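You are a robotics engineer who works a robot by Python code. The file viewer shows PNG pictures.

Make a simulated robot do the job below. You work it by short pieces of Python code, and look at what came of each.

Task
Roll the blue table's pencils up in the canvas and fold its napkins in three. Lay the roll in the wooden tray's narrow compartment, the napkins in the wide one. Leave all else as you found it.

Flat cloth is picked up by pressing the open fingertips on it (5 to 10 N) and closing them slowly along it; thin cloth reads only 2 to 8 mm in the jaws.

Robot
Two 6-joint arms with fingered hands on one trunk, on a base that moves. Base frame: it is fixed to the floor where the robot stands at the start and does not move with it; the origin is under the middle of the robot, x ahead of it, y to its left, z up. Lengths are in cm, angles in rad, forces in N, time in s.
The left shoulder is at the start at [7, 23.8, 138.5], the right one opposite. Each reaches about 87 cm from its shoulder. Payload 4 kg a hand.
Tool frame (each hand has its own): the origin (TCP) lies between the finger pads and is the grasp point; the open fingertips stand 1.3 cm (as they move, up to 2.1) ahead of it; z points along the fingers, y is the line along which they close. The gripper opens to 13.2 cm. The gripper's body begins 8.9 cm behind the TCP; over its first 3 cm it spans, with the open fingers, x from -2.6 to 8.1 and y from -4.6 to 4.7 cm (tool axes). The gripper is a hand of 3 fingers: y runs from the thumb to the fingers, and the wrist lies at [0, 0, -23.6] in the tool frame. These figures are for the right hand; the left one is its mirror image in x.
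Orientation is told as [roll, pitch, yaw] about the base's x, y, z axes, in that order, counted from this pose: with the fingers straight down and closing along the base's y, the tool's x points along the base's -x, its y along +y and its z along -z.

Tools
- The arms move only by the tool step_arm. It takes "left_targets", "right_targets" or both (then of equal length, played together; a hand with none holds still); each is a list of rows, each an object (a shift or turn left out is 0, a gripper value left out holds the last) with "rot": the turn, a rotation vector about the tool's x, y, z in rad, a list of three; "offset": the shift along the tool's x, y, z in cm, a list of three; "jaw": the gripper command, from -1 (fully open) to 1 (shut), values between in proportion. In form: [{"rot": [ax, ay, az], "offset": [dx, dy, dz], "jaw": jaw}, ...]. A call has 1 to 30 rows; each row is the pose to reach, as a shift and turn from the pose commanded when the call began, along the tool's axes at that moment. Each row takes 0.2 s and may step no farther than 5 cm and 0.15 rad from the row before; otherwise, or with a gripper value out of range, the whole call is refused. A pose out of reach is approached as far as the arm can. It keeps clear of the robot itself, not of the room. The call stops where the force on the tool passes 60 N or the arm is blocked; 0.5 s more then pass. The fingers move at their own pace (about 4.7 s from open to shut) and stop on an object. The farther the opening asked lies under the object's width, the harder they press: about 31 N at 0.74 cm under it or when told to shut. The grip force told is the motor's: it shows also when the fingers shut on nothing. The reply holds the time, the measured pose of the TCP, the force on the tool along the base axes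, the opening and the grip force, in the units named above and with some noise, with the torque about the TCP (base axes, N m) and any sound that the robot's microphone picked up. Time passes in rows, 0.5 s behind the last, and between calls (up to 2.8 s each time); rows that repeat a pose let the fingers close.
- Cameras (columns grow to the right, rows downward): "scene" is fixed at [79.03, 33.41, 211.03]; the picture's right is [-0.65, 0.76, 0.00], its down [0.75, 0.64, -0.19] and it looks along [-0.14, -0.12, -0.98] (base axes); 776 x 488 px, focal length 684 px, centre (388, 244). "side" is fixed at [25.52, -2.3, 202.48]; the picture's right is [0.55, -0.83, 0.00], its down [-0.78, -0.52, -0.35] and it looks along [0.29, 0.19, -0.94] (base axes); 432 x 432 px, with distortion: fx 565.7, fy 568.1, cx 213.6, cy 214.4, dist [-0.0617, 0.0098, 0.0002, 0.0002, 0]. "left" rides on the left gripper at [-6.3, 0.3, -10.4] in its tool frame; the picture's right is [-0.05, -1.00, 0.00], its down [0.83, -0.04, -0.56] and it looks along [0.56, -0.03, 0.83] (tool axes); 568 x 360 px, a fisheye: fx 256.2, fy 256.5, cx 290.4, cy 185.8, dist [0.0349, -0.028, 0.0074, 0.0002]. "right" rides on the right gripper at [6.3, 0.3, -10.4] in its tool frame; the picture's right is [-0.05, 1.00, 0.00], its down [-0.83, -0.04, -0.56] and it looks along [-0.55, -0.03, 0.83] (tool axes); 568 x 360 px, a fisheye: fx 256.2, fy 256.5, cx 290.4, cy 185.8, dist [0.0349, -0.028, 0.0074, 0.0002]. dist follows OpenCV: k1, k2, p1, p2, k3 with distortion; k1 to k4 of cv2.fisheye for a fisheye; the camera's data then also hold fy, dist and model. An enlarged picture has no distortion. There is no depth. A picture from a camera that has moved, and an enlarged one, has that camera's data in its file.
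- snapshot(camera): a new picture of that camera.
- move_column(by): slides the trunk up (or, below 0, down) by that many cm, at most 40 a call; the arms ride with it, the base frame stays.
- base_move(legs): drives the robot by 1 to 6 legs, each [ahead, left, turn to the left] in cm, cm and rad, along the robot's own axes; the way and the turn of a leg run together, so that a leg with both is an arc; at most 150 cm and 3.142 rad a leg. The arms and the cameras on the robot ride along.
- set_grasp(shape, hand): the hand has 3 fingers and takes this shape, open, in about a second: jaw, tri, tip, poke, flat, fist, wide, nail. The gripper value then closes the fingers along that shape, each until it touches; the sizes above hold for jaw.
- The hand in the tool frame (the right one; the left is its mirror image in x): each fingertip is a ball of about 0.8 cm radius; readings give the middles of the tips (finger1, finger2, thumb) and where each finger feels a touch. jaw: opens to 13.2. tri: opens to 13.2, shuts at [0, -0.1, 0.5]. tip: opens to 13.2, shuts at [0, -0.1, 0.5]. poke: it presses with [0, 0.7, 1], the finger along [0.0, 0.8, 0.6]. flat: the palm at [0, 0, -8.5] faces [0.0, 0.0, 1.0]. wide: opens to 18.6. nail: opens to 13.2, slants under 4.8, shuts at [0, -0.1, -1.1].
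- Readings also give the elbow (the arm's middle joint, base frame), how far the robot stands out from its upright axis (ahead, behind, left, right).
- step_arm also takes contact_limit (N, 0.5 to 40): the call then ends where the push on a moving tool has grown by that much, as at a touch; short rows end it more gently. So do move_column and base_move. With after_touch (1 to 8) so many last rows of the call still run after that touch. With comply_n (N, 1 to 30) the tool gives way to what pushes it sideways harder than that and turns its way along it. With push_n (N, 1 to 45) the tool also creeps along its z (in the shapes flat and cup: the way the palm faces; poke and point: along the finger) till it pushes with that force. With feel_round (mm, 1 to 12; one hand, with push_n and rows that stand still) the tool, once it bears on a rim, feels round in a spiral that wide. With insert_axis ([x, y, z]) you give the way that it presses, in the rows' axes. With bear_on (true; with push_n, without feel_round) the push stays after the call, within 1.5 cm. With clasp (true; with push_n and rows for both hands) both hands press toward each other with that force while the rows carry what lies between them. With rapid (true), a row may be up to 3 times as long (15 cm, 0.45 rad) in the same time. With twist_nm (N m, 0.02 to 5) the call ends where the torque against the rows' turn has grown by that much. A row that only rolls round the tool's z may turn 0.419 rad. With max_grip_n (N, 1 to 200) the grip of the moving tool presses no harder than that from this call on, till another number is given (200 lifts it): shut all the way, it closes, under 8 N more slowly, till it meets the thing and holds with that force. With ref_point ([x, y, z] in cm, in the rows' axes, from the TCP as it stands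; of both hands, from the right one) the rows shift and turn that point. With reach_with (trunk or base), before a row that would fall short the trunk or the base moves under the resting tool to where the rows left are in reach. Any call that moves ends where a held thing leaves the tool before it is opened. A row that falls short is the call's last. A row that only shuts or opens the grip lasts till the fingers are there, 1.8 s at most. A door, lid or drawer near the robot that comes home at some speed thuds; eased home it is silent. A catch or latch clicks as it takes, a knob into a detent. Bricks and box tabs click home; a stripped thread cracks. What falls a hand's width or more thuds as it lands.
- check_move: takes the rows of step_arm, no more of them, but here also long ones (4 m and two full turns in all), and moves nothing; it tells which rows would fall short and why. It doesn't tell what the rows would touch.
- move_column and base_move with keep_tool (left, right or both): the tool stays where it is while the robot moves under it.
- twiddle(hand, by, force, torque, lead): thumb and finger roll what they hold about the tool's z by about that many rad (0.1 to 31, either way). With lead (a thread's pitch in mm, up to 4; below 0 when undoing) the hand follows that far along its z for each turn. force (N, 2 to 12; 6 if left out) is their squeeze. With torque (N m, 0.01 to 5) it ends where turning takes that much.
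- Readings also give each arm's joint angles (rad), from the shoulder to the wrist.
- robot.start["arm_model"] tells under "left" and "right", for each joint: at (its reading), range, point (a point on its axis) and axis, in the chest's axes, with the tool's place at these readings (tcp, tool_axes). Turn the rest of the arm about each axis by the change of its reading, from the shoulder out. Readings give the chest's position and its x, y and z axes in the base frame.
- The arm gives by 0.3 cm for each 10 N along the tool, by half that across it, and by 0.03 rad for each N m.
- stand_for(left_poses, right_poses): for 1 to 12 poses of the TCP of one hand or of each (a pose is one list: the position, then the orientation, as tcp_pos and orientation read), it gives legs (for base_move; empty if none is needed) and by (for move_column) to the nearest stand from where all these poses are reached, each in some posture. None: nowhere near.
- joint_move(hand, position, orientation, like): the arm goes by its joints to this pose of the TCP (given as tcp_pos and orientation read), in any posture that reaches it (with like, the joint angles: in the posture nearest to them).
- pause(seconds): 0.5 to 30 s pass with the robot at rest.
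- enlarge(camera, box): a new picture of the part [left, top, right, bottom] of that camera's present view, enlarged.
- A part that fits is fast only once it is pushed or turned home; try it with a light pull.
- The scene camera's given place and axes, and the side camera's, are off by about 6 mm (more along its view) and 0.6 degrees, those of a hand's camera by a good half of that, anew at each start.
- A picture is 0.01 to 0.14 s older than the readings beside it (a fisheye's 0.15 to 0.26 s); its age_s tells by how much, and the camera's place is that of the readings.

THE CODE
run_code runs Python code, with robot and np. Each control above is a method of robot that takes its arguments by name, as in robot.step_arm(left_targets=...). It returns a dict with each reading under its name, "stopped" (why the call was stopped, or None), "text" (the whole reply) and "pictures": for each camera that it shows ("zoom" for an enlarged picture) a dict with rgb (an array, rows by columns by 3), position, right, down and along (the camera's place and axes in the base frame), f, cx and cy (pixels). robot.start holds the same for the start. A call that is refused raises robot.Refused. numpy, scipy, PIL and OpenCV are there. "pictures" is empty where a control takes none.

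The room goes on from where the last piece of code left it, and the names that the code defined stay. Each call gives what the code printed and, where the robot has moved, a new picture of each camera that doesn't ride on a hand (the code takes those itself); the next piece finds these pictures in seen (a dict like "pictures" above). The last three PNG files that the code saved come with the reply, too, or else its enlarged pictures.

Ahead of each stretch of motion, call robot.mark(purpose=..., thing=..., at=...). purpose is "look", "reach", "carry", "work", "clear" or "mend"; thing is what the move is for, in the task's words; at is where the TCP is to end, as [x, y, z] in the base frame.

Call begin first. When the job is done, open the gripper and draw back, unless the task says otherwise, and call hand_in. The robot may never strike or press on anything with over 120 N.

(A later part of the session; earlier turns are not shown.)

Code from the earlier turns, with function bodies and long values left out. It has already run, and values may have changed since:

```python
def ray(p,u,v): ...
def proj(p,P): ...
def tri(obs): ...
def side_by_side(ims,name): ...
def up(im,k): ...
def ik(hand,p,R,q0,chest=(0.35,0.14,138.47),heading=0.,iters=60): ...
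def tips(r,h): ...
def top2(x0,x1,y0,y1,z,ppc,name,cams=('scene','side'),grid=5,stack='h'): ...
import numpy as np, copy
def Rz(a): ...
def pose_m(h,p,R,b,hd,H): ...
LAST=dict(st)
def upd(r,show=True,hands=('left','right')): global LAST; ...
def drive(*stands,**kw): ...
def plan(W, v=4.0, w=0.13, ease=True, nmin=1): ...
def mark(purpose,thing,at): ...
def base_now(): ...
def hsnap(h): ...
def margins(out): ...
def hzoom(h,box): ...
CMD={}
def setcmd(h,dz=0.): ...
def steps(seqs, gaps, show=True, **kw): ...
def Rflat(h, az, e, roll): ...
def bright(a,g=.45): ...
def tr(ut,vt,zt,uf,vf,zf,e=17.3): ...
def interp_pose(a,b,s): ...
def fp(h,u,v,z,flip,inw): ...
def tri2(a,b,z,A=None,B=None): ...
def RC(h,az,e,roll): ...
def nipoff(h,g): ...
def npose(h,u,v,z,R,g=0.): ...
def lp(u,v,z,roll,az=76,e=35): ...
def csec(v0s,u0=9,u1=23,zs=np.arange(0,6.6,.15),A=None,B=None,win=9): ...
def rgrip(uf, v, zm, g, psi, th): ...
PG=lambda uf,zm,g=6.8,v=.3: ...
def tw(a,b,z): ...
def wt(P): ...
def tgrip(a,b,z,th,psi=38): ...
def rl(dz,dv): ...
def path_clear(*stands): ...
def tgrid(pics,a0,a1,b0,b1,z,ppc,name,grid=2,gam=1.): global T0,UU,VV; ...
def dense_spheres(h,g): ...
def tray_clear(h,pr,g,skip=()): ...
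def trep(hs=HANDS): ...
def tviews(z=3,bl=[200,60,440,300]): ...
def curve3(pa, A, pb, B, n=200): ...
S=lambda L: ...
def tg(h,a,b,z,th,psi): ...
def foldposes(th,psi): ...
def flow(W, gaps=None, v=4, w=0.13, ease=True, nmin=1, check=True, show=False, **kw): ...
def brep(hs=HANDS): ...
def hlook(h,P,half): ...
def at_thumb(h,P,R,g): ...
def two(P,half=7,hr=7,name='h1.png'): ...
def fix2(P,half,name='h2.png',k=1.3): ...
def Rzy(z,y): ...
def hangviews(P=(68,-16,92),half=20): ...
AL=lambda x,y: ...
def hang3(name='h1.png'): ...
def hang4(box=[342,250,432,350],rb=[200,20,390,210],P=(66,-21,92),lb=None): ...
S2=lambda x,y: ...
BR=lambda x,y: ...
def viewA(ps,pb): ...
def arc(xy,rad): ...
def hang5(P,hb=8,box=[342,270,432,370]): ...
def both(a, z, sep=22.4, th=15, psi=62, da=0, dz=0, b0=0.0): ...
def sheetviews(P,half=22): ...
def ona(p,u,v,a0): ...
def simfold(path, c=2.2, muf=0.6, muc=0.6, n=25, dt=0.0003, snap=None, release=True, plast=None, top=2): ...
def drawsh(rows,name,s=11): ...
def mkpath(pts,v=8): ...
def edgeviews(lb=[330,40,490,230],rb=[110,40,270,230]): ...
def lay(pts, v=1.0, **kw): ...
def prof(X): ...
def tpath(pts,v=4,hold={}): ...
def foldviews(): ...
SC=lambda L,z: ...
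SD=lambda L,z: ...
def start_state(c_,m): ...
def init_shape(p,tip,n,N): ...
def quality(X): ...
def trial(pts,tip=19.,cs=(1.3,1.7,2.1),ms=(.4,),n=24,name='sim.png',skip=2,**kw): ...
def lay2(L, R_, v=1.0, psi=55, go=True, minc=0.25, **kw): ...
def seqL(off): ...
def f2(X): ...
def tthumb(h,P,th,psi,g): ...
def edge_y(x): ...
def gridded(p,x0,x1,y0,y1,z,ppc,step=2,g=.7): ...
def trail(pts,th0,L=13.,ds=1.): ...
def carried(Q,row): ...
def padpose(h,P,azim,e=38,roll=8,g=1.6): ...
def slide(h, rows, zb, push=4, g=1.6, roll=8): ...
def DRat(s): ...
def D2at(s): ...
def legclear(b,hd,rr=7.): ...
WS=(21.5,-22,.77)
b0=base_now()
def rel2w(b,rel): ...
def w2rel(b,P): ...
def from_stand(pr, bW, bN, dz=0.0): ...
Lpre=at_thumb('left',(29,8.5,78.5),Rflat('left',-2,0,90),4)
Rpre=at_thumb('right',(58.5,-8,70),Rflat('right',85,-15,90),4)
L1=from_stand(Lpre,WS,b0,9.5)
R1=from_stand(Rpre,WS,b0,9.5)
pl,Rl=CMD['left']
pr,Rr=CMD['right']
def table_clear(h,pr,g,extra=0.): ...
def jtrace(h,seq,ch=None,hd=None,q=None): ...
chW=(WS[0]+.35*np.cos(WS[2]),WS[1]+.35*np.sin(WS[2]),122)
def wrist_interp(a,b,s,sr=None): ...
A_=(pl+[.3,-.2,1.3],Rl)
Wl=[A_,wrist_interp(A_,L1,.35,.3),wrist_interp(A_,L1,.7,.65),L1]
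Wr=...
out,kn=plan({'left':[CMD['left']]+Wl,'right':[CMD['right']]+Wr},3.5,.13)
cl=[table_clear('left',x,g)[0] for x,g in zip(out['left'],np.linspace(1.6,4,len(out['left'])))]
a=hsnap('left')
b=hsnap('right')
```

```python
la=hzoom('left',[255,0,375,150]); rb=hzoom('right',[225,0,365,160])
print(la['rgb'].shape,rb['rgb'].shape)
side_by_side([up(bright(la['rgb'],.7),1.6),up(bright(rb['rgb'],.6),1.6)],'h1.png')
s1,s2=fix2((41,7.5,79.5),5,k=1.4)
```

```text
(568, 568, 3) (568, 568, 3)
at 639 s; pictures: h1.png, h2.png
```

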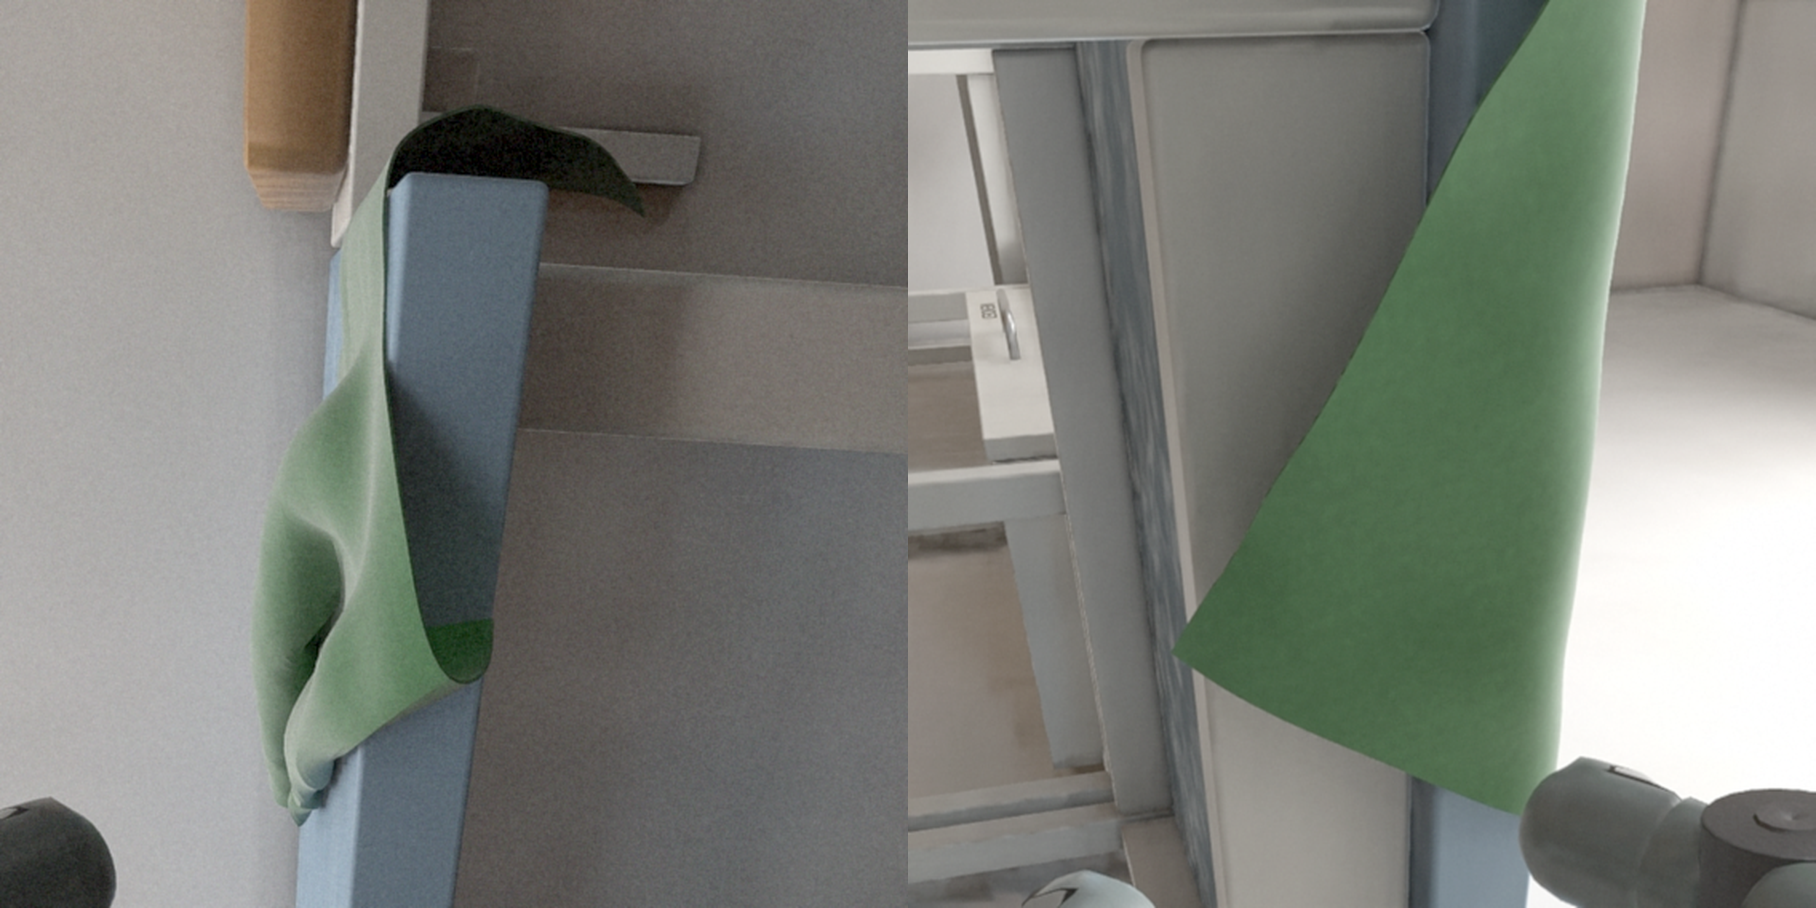

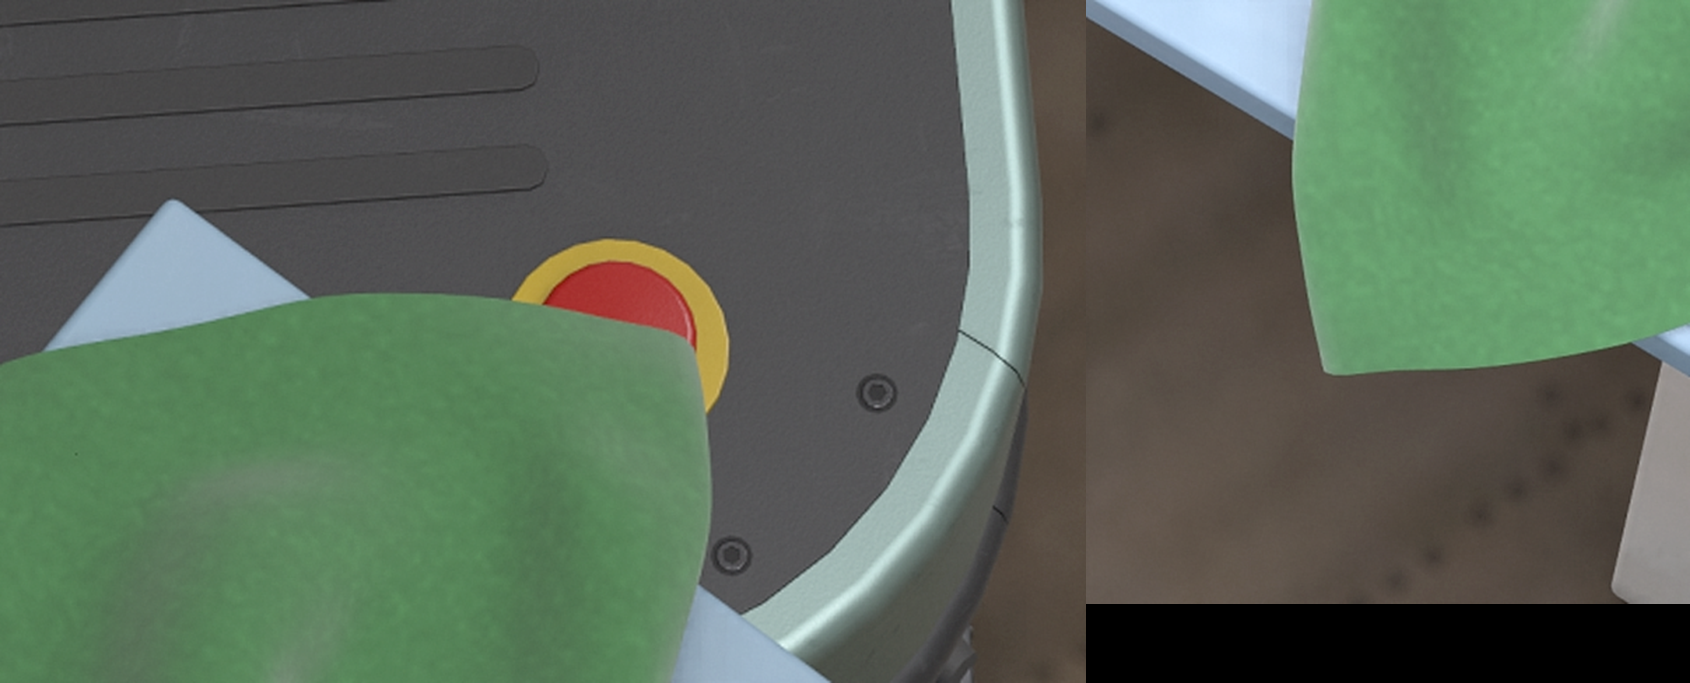

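```python
def onplane(p,u,v,n,P):
    o,d=ray(p,u,v); n=np.array(n,float); return o+d*((np.array(P,float)-o)@n)/(d@n)
print('curl',tri([(s1,690/1.4,342/1.4),(s2,242/1.4,373/1.4),(la,467/1.6,681/1.6)]))
for y in (7.5,8,8.5,9): print('tip',onplane(la,492/1.6,620/1.6,(0,1,0),(0,y,0)).round(2))
print('table corner',tri([(s1,173/1.4,199/1.4),(la,405/1.6,175/1.6)]), 'slab low',onplane(la,547/1.6,183/1.6,(1,0,0),(42.4,0,0)))
G2=tri([(rb,266/1.6,653/1.6),(la,644/1.6,216/1.6)]); print('G2',G2)
n=(-.045,1,0)
for q in [(1426,205),(1335,390),(1245,535),(1300,725),(1410,770),(1520,812)]: print(q,onplane(rb,(q[0]-908)/1.6,q[1]/1.6,n,(58,.9,0)).round(1))
print('slab face lower edge',onplane(rb,(1412-908)/1.6,880/1.6,n,(58,1.75,0)).round(2),'upper',onplane(rb,(1527-908)/1.6,890/1.6,n,(58,1.75,0)).round(2))
for ya in (2,3,4,5): print(ya,'apron low',onplane(rb,(1205-908)/1.6,720/1.6,n,(58,ya,0)).round(1),'apron at leg',onplane(rb,(1145-908)/1.6,42/1.6,n,(58,ya,0)).round(1))
print('leg',onplane(la,540/1.6,264/1.6,(1,0,0),(43.5,0,0)).round(1),onplane(la,520/1.6,430/1.6,(1,0,0),(43.5,0,0)).round(1),la['position'],rb['position'])
```

```text
curl (array([38.788,  8.122, 78.361]), [0.14, 0.1, 0.12])
tip [40.01  7.5  77.81]
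tip [41.92  8.   77.49]
tip [43.83  8.5  77.17]
tip [45.75  9.   76.85]
table corner (array([42.436,  1.111, 79.898]), [0.03, 0.03]) slab low [42.4    1.115 77.531]
G2 (array([58.175,  1.308, 72.125]), [0.03, 0.03])
(1426, 205) [51.8  0.6 76.5]
(1335, 390) [54.1  0.7 75.1]
(1245, 535) [56.2  0.8 73.5]
(1300, 725) [59.7  1.  74.3]
(1410, 770) [61.   1.  76.5]
(1520, 812) [62.4  1.1 79. ]
slab face lower edge [64.23  2.03 76.87] upper [65.07  2.07 79.72]
2 apron low [59.8  2.1 72.6] apron at leg [49.8  1.6 72.8]
3 apron low [60.3  3.1 72.7] apron at leg [49.8  2.6 72.9]
4 apron low [60.7  4.1 72.9] apron at leg [49.7  3.6 73. ]
5 apron low [61.1  5.1 73. ] apron at leg [49.7  4.6 73.2]
leg [43.5  2.2 77.3] [43.5  4.9 77.2] [17.891  1.715 81.526] [ 50.803 -18.979  69.988]
at 639 s; pictures: none, as the robot has not moved
```

```python
RL=Rflat('left',-6,-15,90); RR=Rflat('right',88,-25,90)
def TL(P,g=4,R=None): return at_thumb('left',P,RL if R is None else R,g)
def TR(P,g=4,R=None): return at_thumb('right',P,RR if R is None else R,g)
Wl=[TL((34.5,8.1,76.3),R=Rflat('left',-4,-9,90)),TL((39.2,7.9,76.0)),TL((40.6,7.85,76.8)),TL((40.65,7.85,77.9))]
Wr=[TR((57.8,-4,69.5),R=Rflat('right',87,-21,90)),TR((57.3,.4,70.0)),TR((57.3,1.65,71.0)),TR((57.3,1.65,72.3))]
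out,kn=plan({'left':[CMD['left']]+Wl,'right':[CMD['right']]+Wr},[2.5,1.8,.8,.5],.1); print(len(out['left']),margins(out))
print([table_clear('left',x,4) for x in Wl])
flow({'left':Wl,'right':Wr},{'left':4,'right':4},v=[2.5,1.8,.8,.5],w=.1,contact_limit=4)
la=hzoom('left',[215,90,395,230]); rb=hzoom('right',[185,90,365,230])
side_by_side([up(bright(la['rgb'],.7),1.6),up(bright(rb['rgb'],.6),1.6)],'h1.png')
```

```text
11 {'left': (0.14, 10, 0.02, [-0.61, -0.02, 0.0, 1.6, 2.35, -1.06, -2.49]), 'right': (0.16, 8, 0.02, [-0.12, 0.0, 0.0, 0.86, 2.46, -1.43, -2.65])}
[(6.46, 9), (1.78, 9), (0.38, 9), (0.33, 9)]
11 rows {'left': (0.14, 10, 0.02), 'right': (0.16, 8, 0.02)}
left None tcp [39.54, 7.74, 80.46] gap 3.78 grip 0.0 tips [[39.6, 6.5, 83.3], [39.3, 8.9, 83.4], [40.7, 7.8, 77.8]] F [-1.8, -0.3, -1.0]
right None tcp [57.32, 0.08, 74.62] gap 3.9 grip 0.0 tips [[56.1, -0.6, 77.4], [58.5, -0.6, 77.4], [57.4, 1.6, 72.1]] F [-0.8, 0.0, -0.7]
at 645 s; pictures: scene, side, h1.png
```

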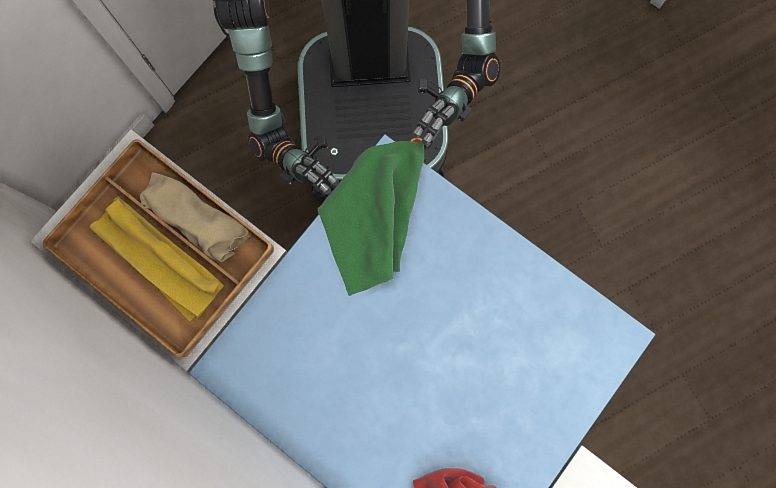

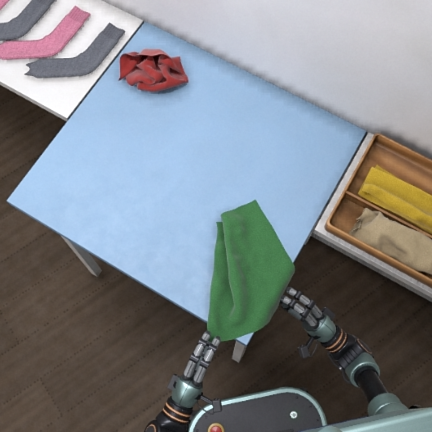

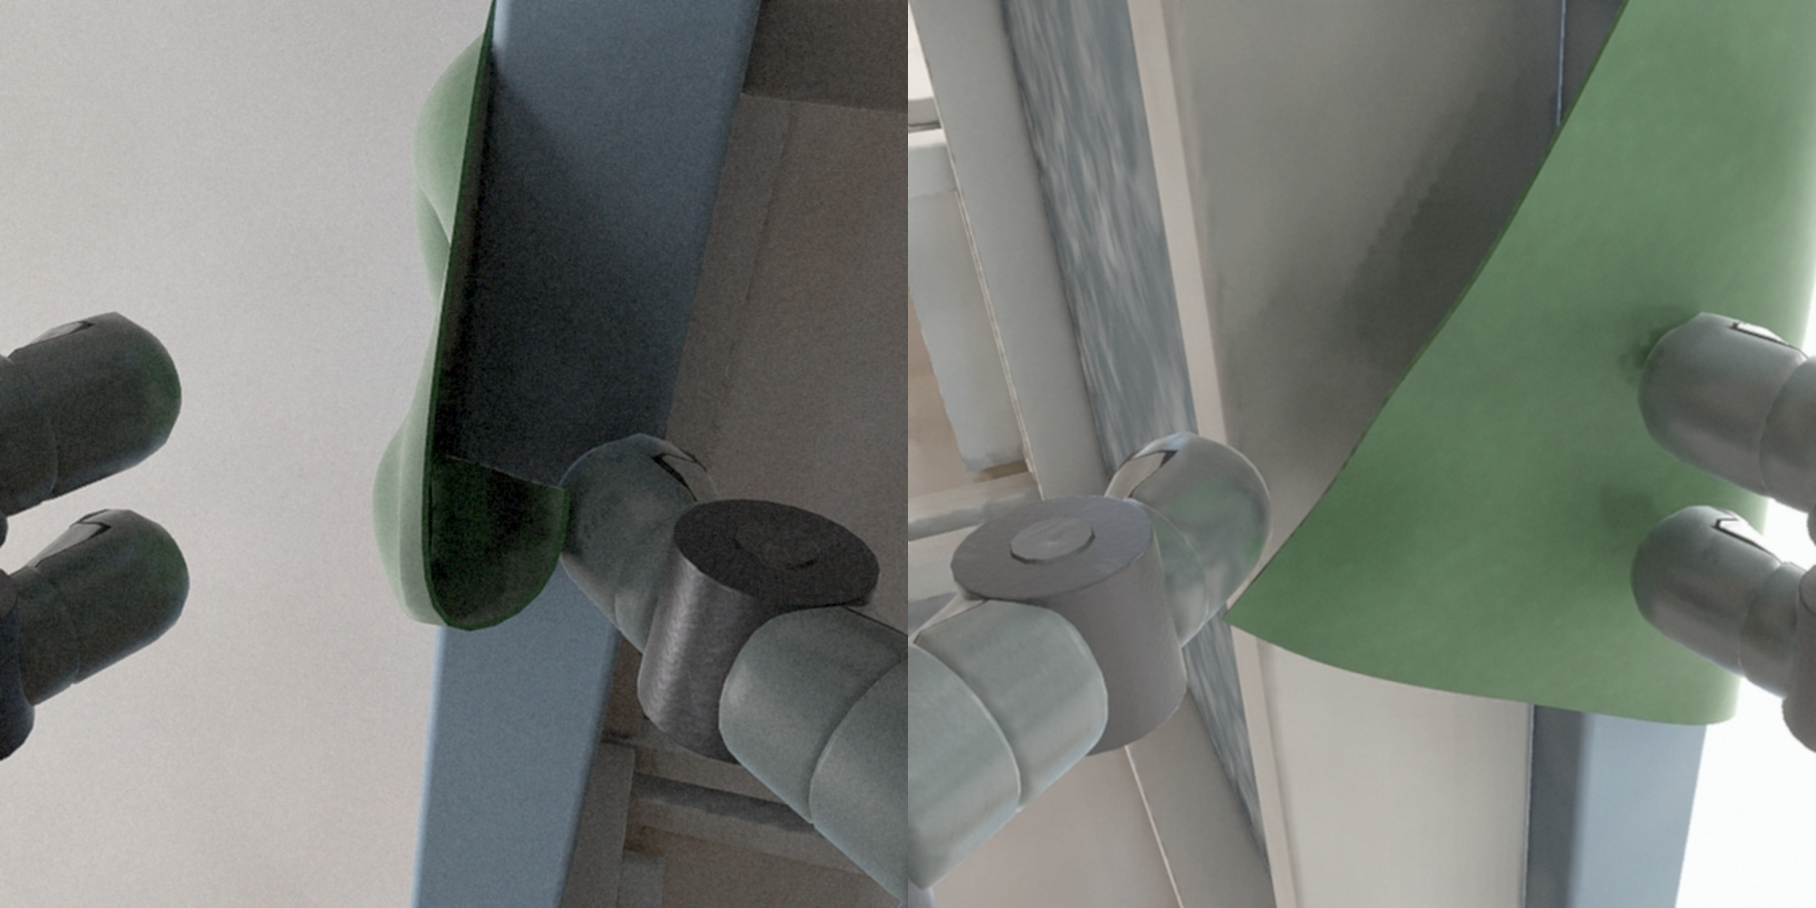

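```python
T=tips(LAST,'left')[2]; o,d=ray(la,570/1.6,490/1.6); t=(T-o)@d; print('thumb',T,'closest',(o+t*d).round(2),np.linalg.norm(o+t*d-T).round(2),'dir',d.round(2))
for dt in (-1.5,-1,-.5,0): print((o+(t+dt)*d).round(2),np.linalg.norm(o+(t+dt)*d-T).round(2))
print('thumb px',proj(la,T)*1.6)
for q in [(555,560),(520,610),(470,630),(430,600),(423,500),(440,300),(450,457)]:
    o,d=ray(la,q[0]/1.6,q[1]/1.6); print(q,[(o+d*(y-o[1])/d[1]).round(1).tolist() for y in(5,6,7,8,9)])
pp=top2(36,46,2,13,79.7,70,'h1.png',grid=1)
```

```text
thumb [40.675  7.819 77.804] closest [40.69  7.75 78.52] 0.72 dir [0.83 0.56 0.04]
[39.44  6.92 78.46] 1.66
[39.86  7.19 78.48] 1.23
[40.27  7.47 78.5 ] 0.87
[40.69  7.75 78.52] 0.72
thumb px [[635.156 507.658]]
(555, 560) [[35.8, 5.0, 78.3], [37.1, 6.0, 78.4], [38.4, 7.0, 78.4], [39.7, 8.0, 78.5], [41.1, 9.0, 78.6]]
(520, 610) [[35.2, 5.0, 78.4], [36.4, 6.0, 78.5], [37.6, 7.0, 78.6], [38.8, 8.0, 78.7], [40.0, 9.0, 78.8]]
(470, 630) [[35.0, 5.0, 78.7], [36.1, 6.0, 78.8], [37.3, 7.0, 79.0], [38.4, 8.0, 79.1], [39.5, 9.0, 79.3]]
(430, 600) [[35.2, 5.0, 79.0], [36.4, 6.0, 79.2], [37.5, 7.0, 79.4], [38.7, 8.0, 79.6], [39.9, 9.0, 79.8]]
(423, 500) [[36.2, 5.0, 79.2], [37.6, 6.0, 79.5], [39.0, 7.0, 79.8], [40.4, 8.0, 80.1], [41.8, 9.0, 80.3]]
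(440, 300) [[39.1, 5.0, 79.8], [41.1, 6.0, 80.2], [43.2, 7.0, 80.6], [45.2, 8.0, 81.0], [47.3, 9.0, 81.4]]
(450, 457) [[36.7, 5.0, 79.2], [38.3, 6.0, 79.4], [39.8, 7.0, 79.7], [41.3, 8.0, 80.0], [42.8, 9.0, 80.2]]
at 645 s; pictures: h1.png
```

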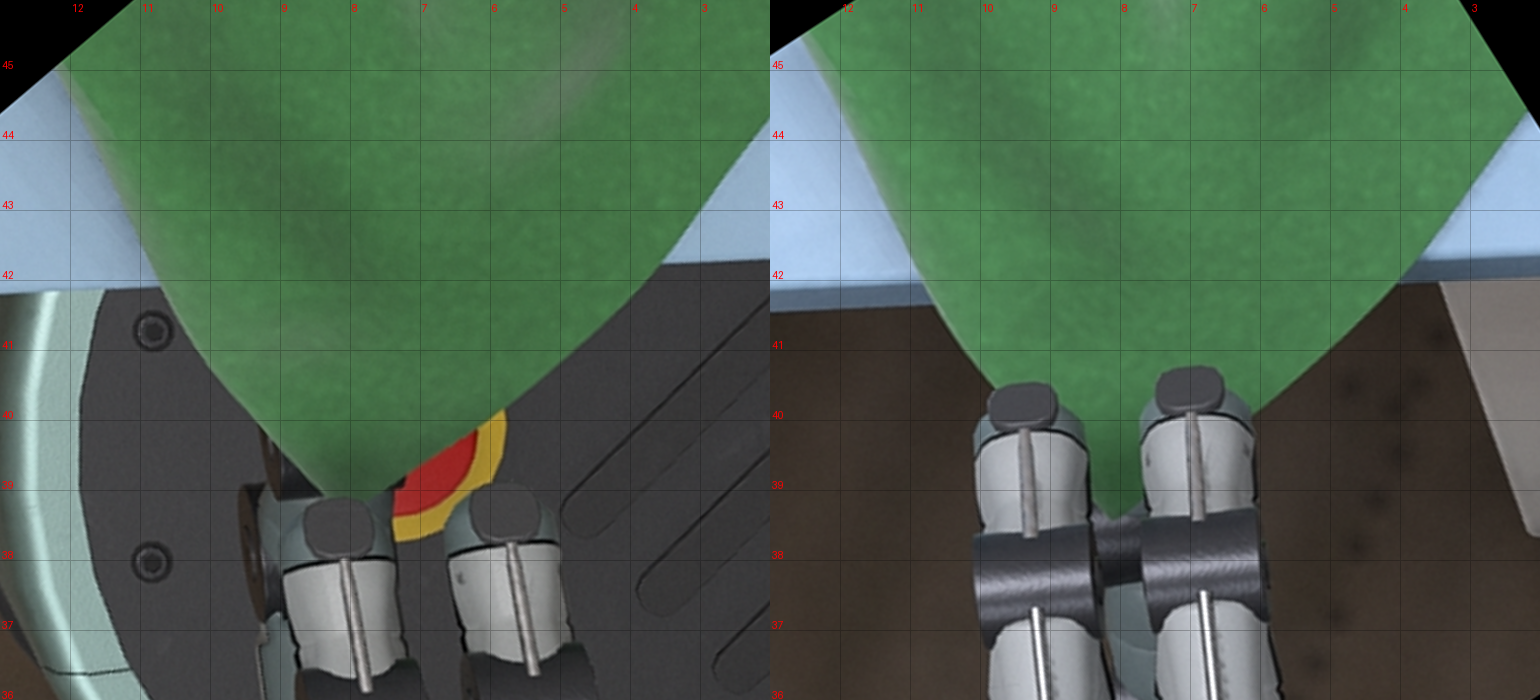

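```python
print([onplane(rb,317/1.6,620/1.6,(1,0,0),(x,0,0)).round(2).tolist() for x in(58,58.2,58.4)])
Wl=[TL((40.6,7.7,76.9)),TL((40.6,6.0,76.8)),TL((40.9,5.85,77.8)),TL((40.9,5.9,79.2))]
Wr=[TR((57.3,1.65,72.6)),TR((57.35,1.6,72.9)),TR((57.4,1.45,73.2)),TR((57.45,1.1,73.5))]
mark('reach','green napkin',TL((38.8,10.2,79.3))[0])
flow({'left':Wl,'right':Wr},{'left':4,'right':4},v=[.7,.9,.8,.7],w=.1,contact_limit=4)
la=hzoom('left',[215,90,395,230]); rb=hzoom('right',[185,90,365,230])
side_by_side([up(bright(la['rgb'],.6),1.6),up(bright(rb['rgb'],.6),1.6)],'h1.png')
```

```text
[[58.0, 0.8, 72.01], [58.2, 1.07, 72.06], [58.4, 1.33, 72.11]]
8 rows {'left': (0.09, 7, 0.02), 'right': (0.16, 1, 0.0)}
left None tcp [39.83, 5.77, 81.76] gap 3.78 grip 0.0 tips [[39.8, 4.6, 84.6], [39.5, 6.9, 84.7], [41.0, 5.8, 79.1]] F [-1.9, -0.1, -0.8]
right None tcp [57.41, -0.42, 75.77] gap 3.9 grip 0.2 tips [[56.2, -1.1, 78.6], [58.6, -1.1, 78.5], [57.5, 1.1, 73.3]] F [-0.6, -0.2, -0.8]
at 648 s; pictures: scene, side, h1.png
```

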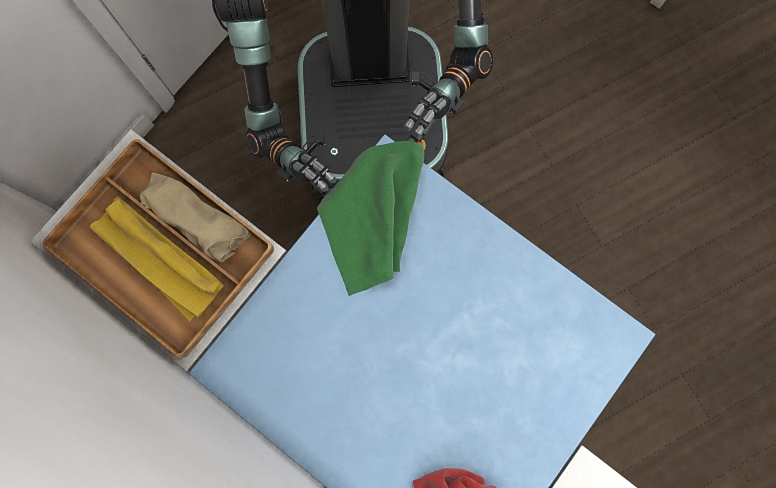

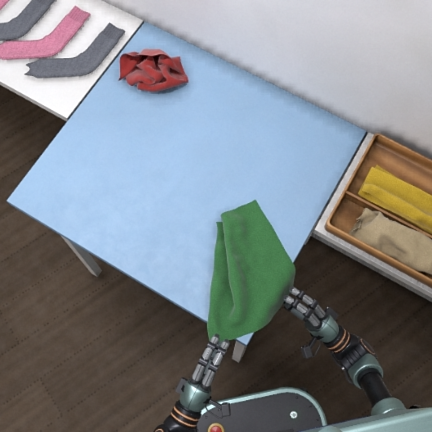

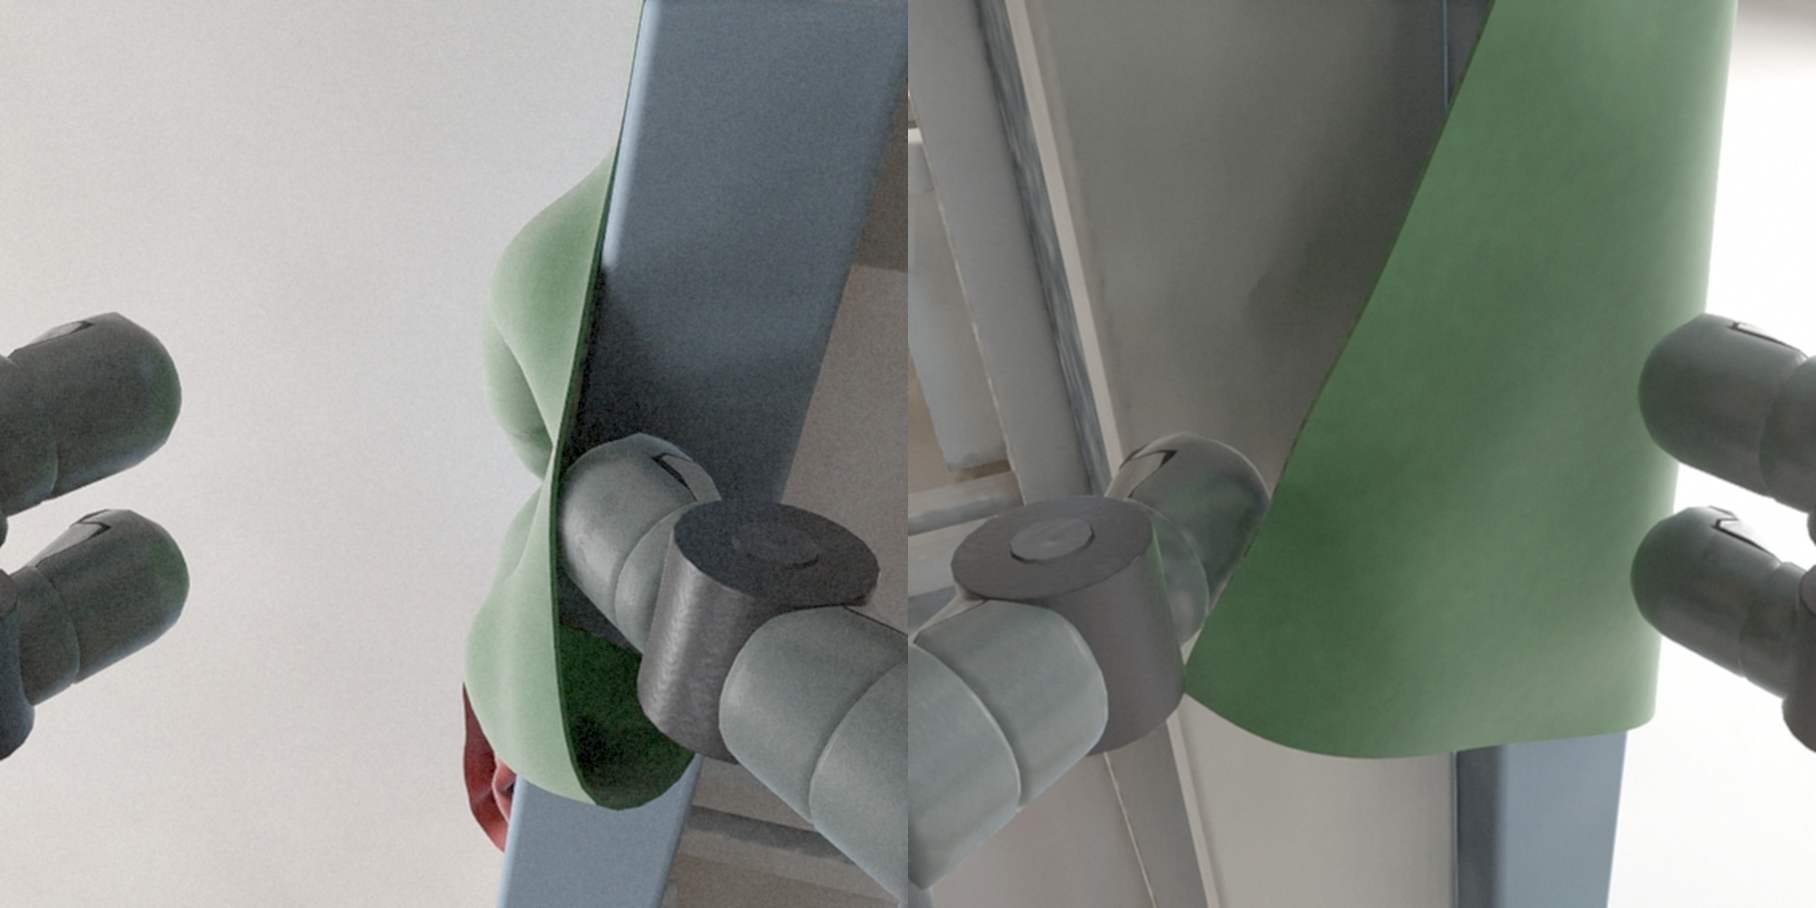

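```python
Wl=[TL((40.8,6.8,79.5)),TL((40.45,7.8,79.7)),TL((39.95,8.8,79.8)),TL((39.35,9.7,79.8))]
Wr=[TR((57.55,0,74.1)),TR((57.6,-1.2,74.8)),TR((57.65,-2.2,75.6)),TR((57.7,-2.9,76.5))]
flow({'left':Wl,'right':Wr},{'left':4,'right':4},v=.7,w=.1)
def hv(lb=[215,90,395,230],rbx=[185,90,365,230],g=.6,name='h1.png'):
    la=hzoom('left',lb); rb=hzoom('right',rbx)
    side_by_side([up(bright(la['rgb'],g),1.6),up(bright(rb['rgb'],g),1.6)],name); return la,rb
la,rb=hv()
pp=top2(34,66,-8,16,79.5,30,'h2.png',grid=2)
```

```text
9 rows {'left': (0.09, 0, 0.01), 'right': (0.17, 0, 0.02)}
left None tcp [38.25, 9.57, 82.32] gap 3.78 grip 0.0 tips [[38.3, 8.4, 85.2], [38.0, 10.7, 85.2], [39.4, 9.6, 79.7]] F [-1.5, -0.6, -0.8]
right None tcp [57.68, -4.43, 78.82] gap 3.9 grip 0.1 tips [[56.4, -5.1, 81.6], [58.9, -5.1, 81.6], [57.7, -2.9, 76.3]] F [-0.8, -0.5, -0.2]
at 651 s; pictures: scene, side, h1.png, h2.png
```

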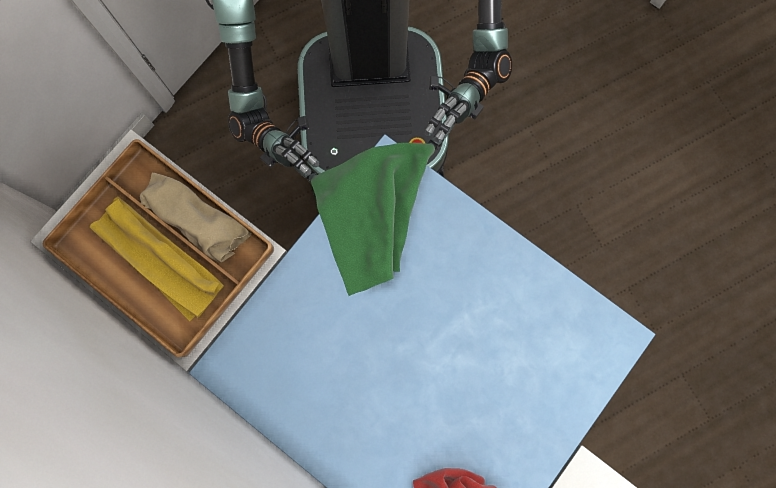

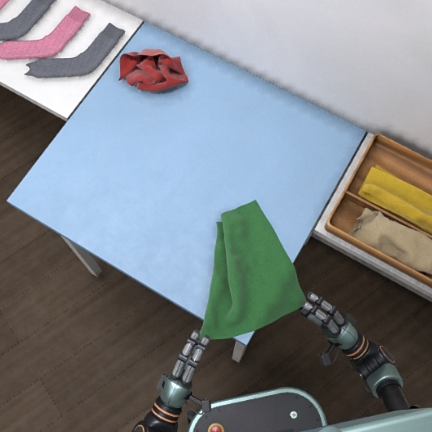

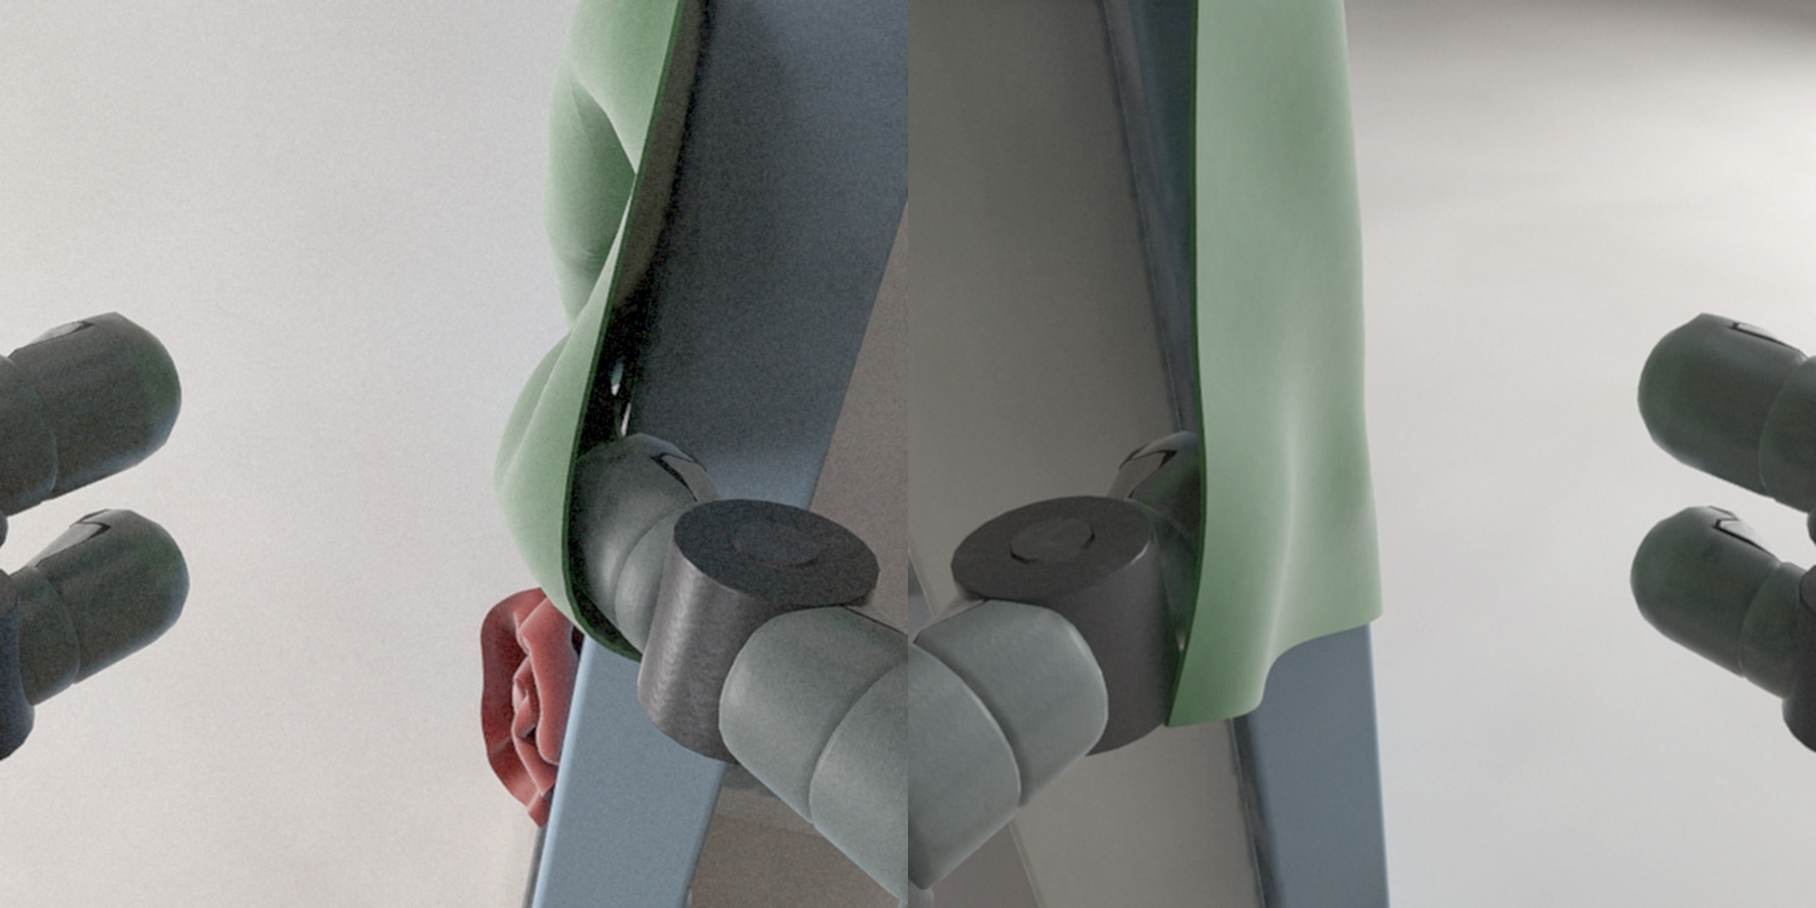

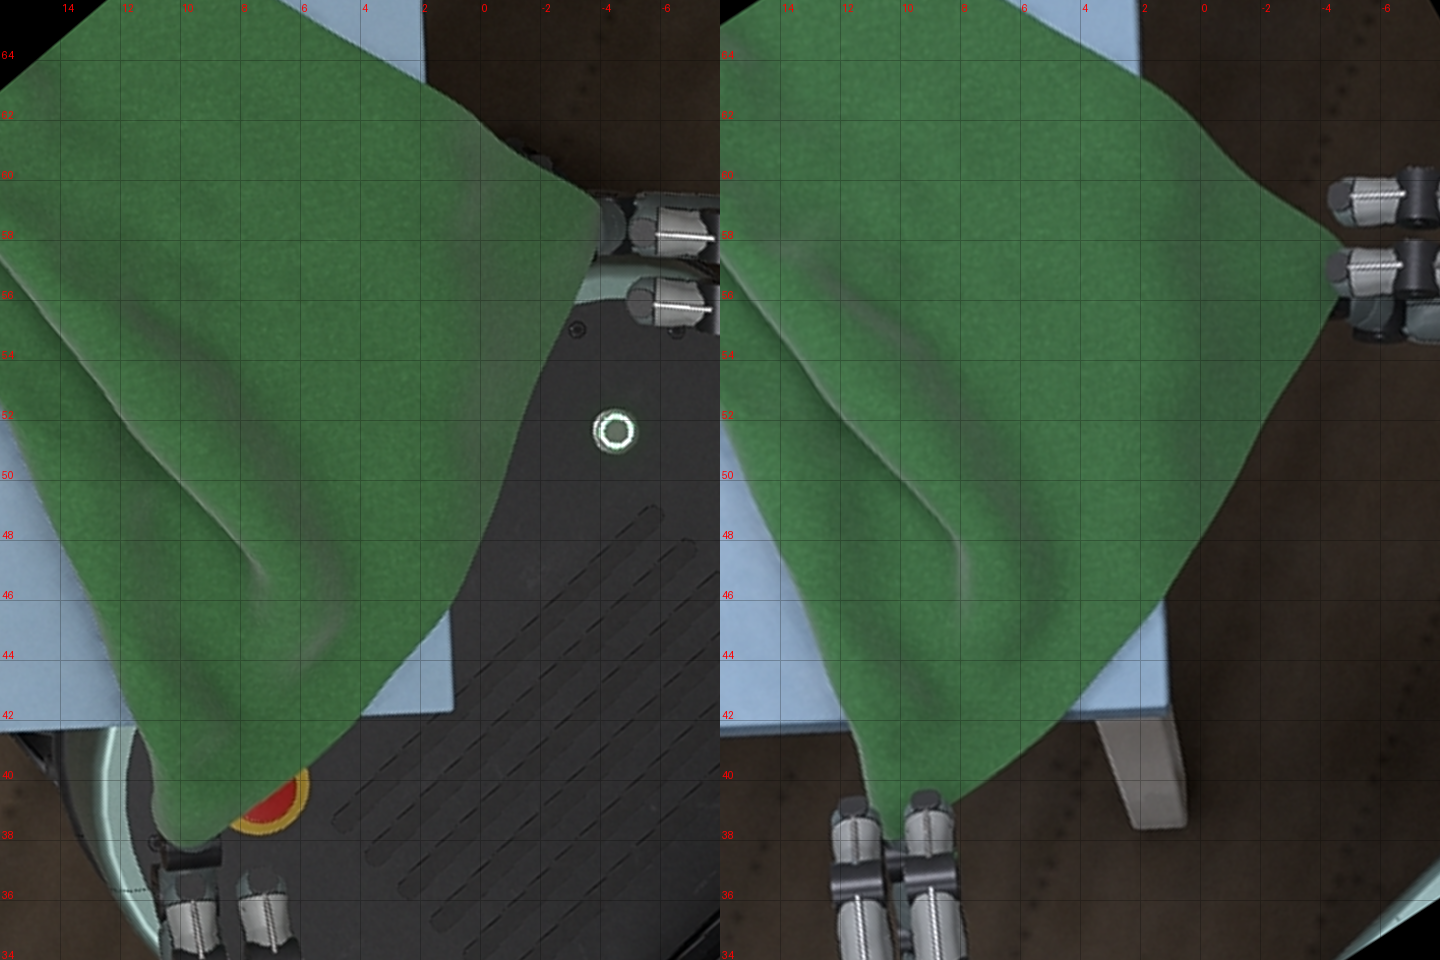

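```python
gs=[3.6,3.05,2.5,1.95,1.4,.85,.3,0,0,0]
PR=(57.7,-2.9,76.5)
seqR=[TR(PR,g) for g in gs]
seqL=[TL(np.array([39.35,9.7,79.8])+np.array([-.75,1.05,0])*s) for s in (0,0,0,0,0,.15,.4,.65,.88,1)]
steps({'left':seqL,'right':seqR},{'left':[4]*10,'right':[0]*10},show=False); brep(); print(LAST['right_fingertips'])
la,rb=hv()
pp=top2(34,46,2,16,80.3,55,'h2.png',grid=1)
```

```text
left None tcp [37.53, 10.62, 82.35] gap 3.78 grip 0.1 tips [[37.5, 9.4, 85.2], [37.3, 11.8, 85.2], [38.7, 10.7, 79.7]] F [-1.6, -0.4, -1.0]
right None tcp [57.7, -3.58, 77.01] gap 0.0 grip 30.6 tips [[56.5, -3.1, 77.3], [58.9, -3.3, 77.6], [57.8, -3.2, 76.9]] F [-1.0, -0.5, 0.0]
[[1.18, 0.11, 0.52], [-1.24, 0.41, 0.53], [-0.09, -0.31, 0.29]]
at 654 s; pictures: scene, side, h1.png, h2.png
```

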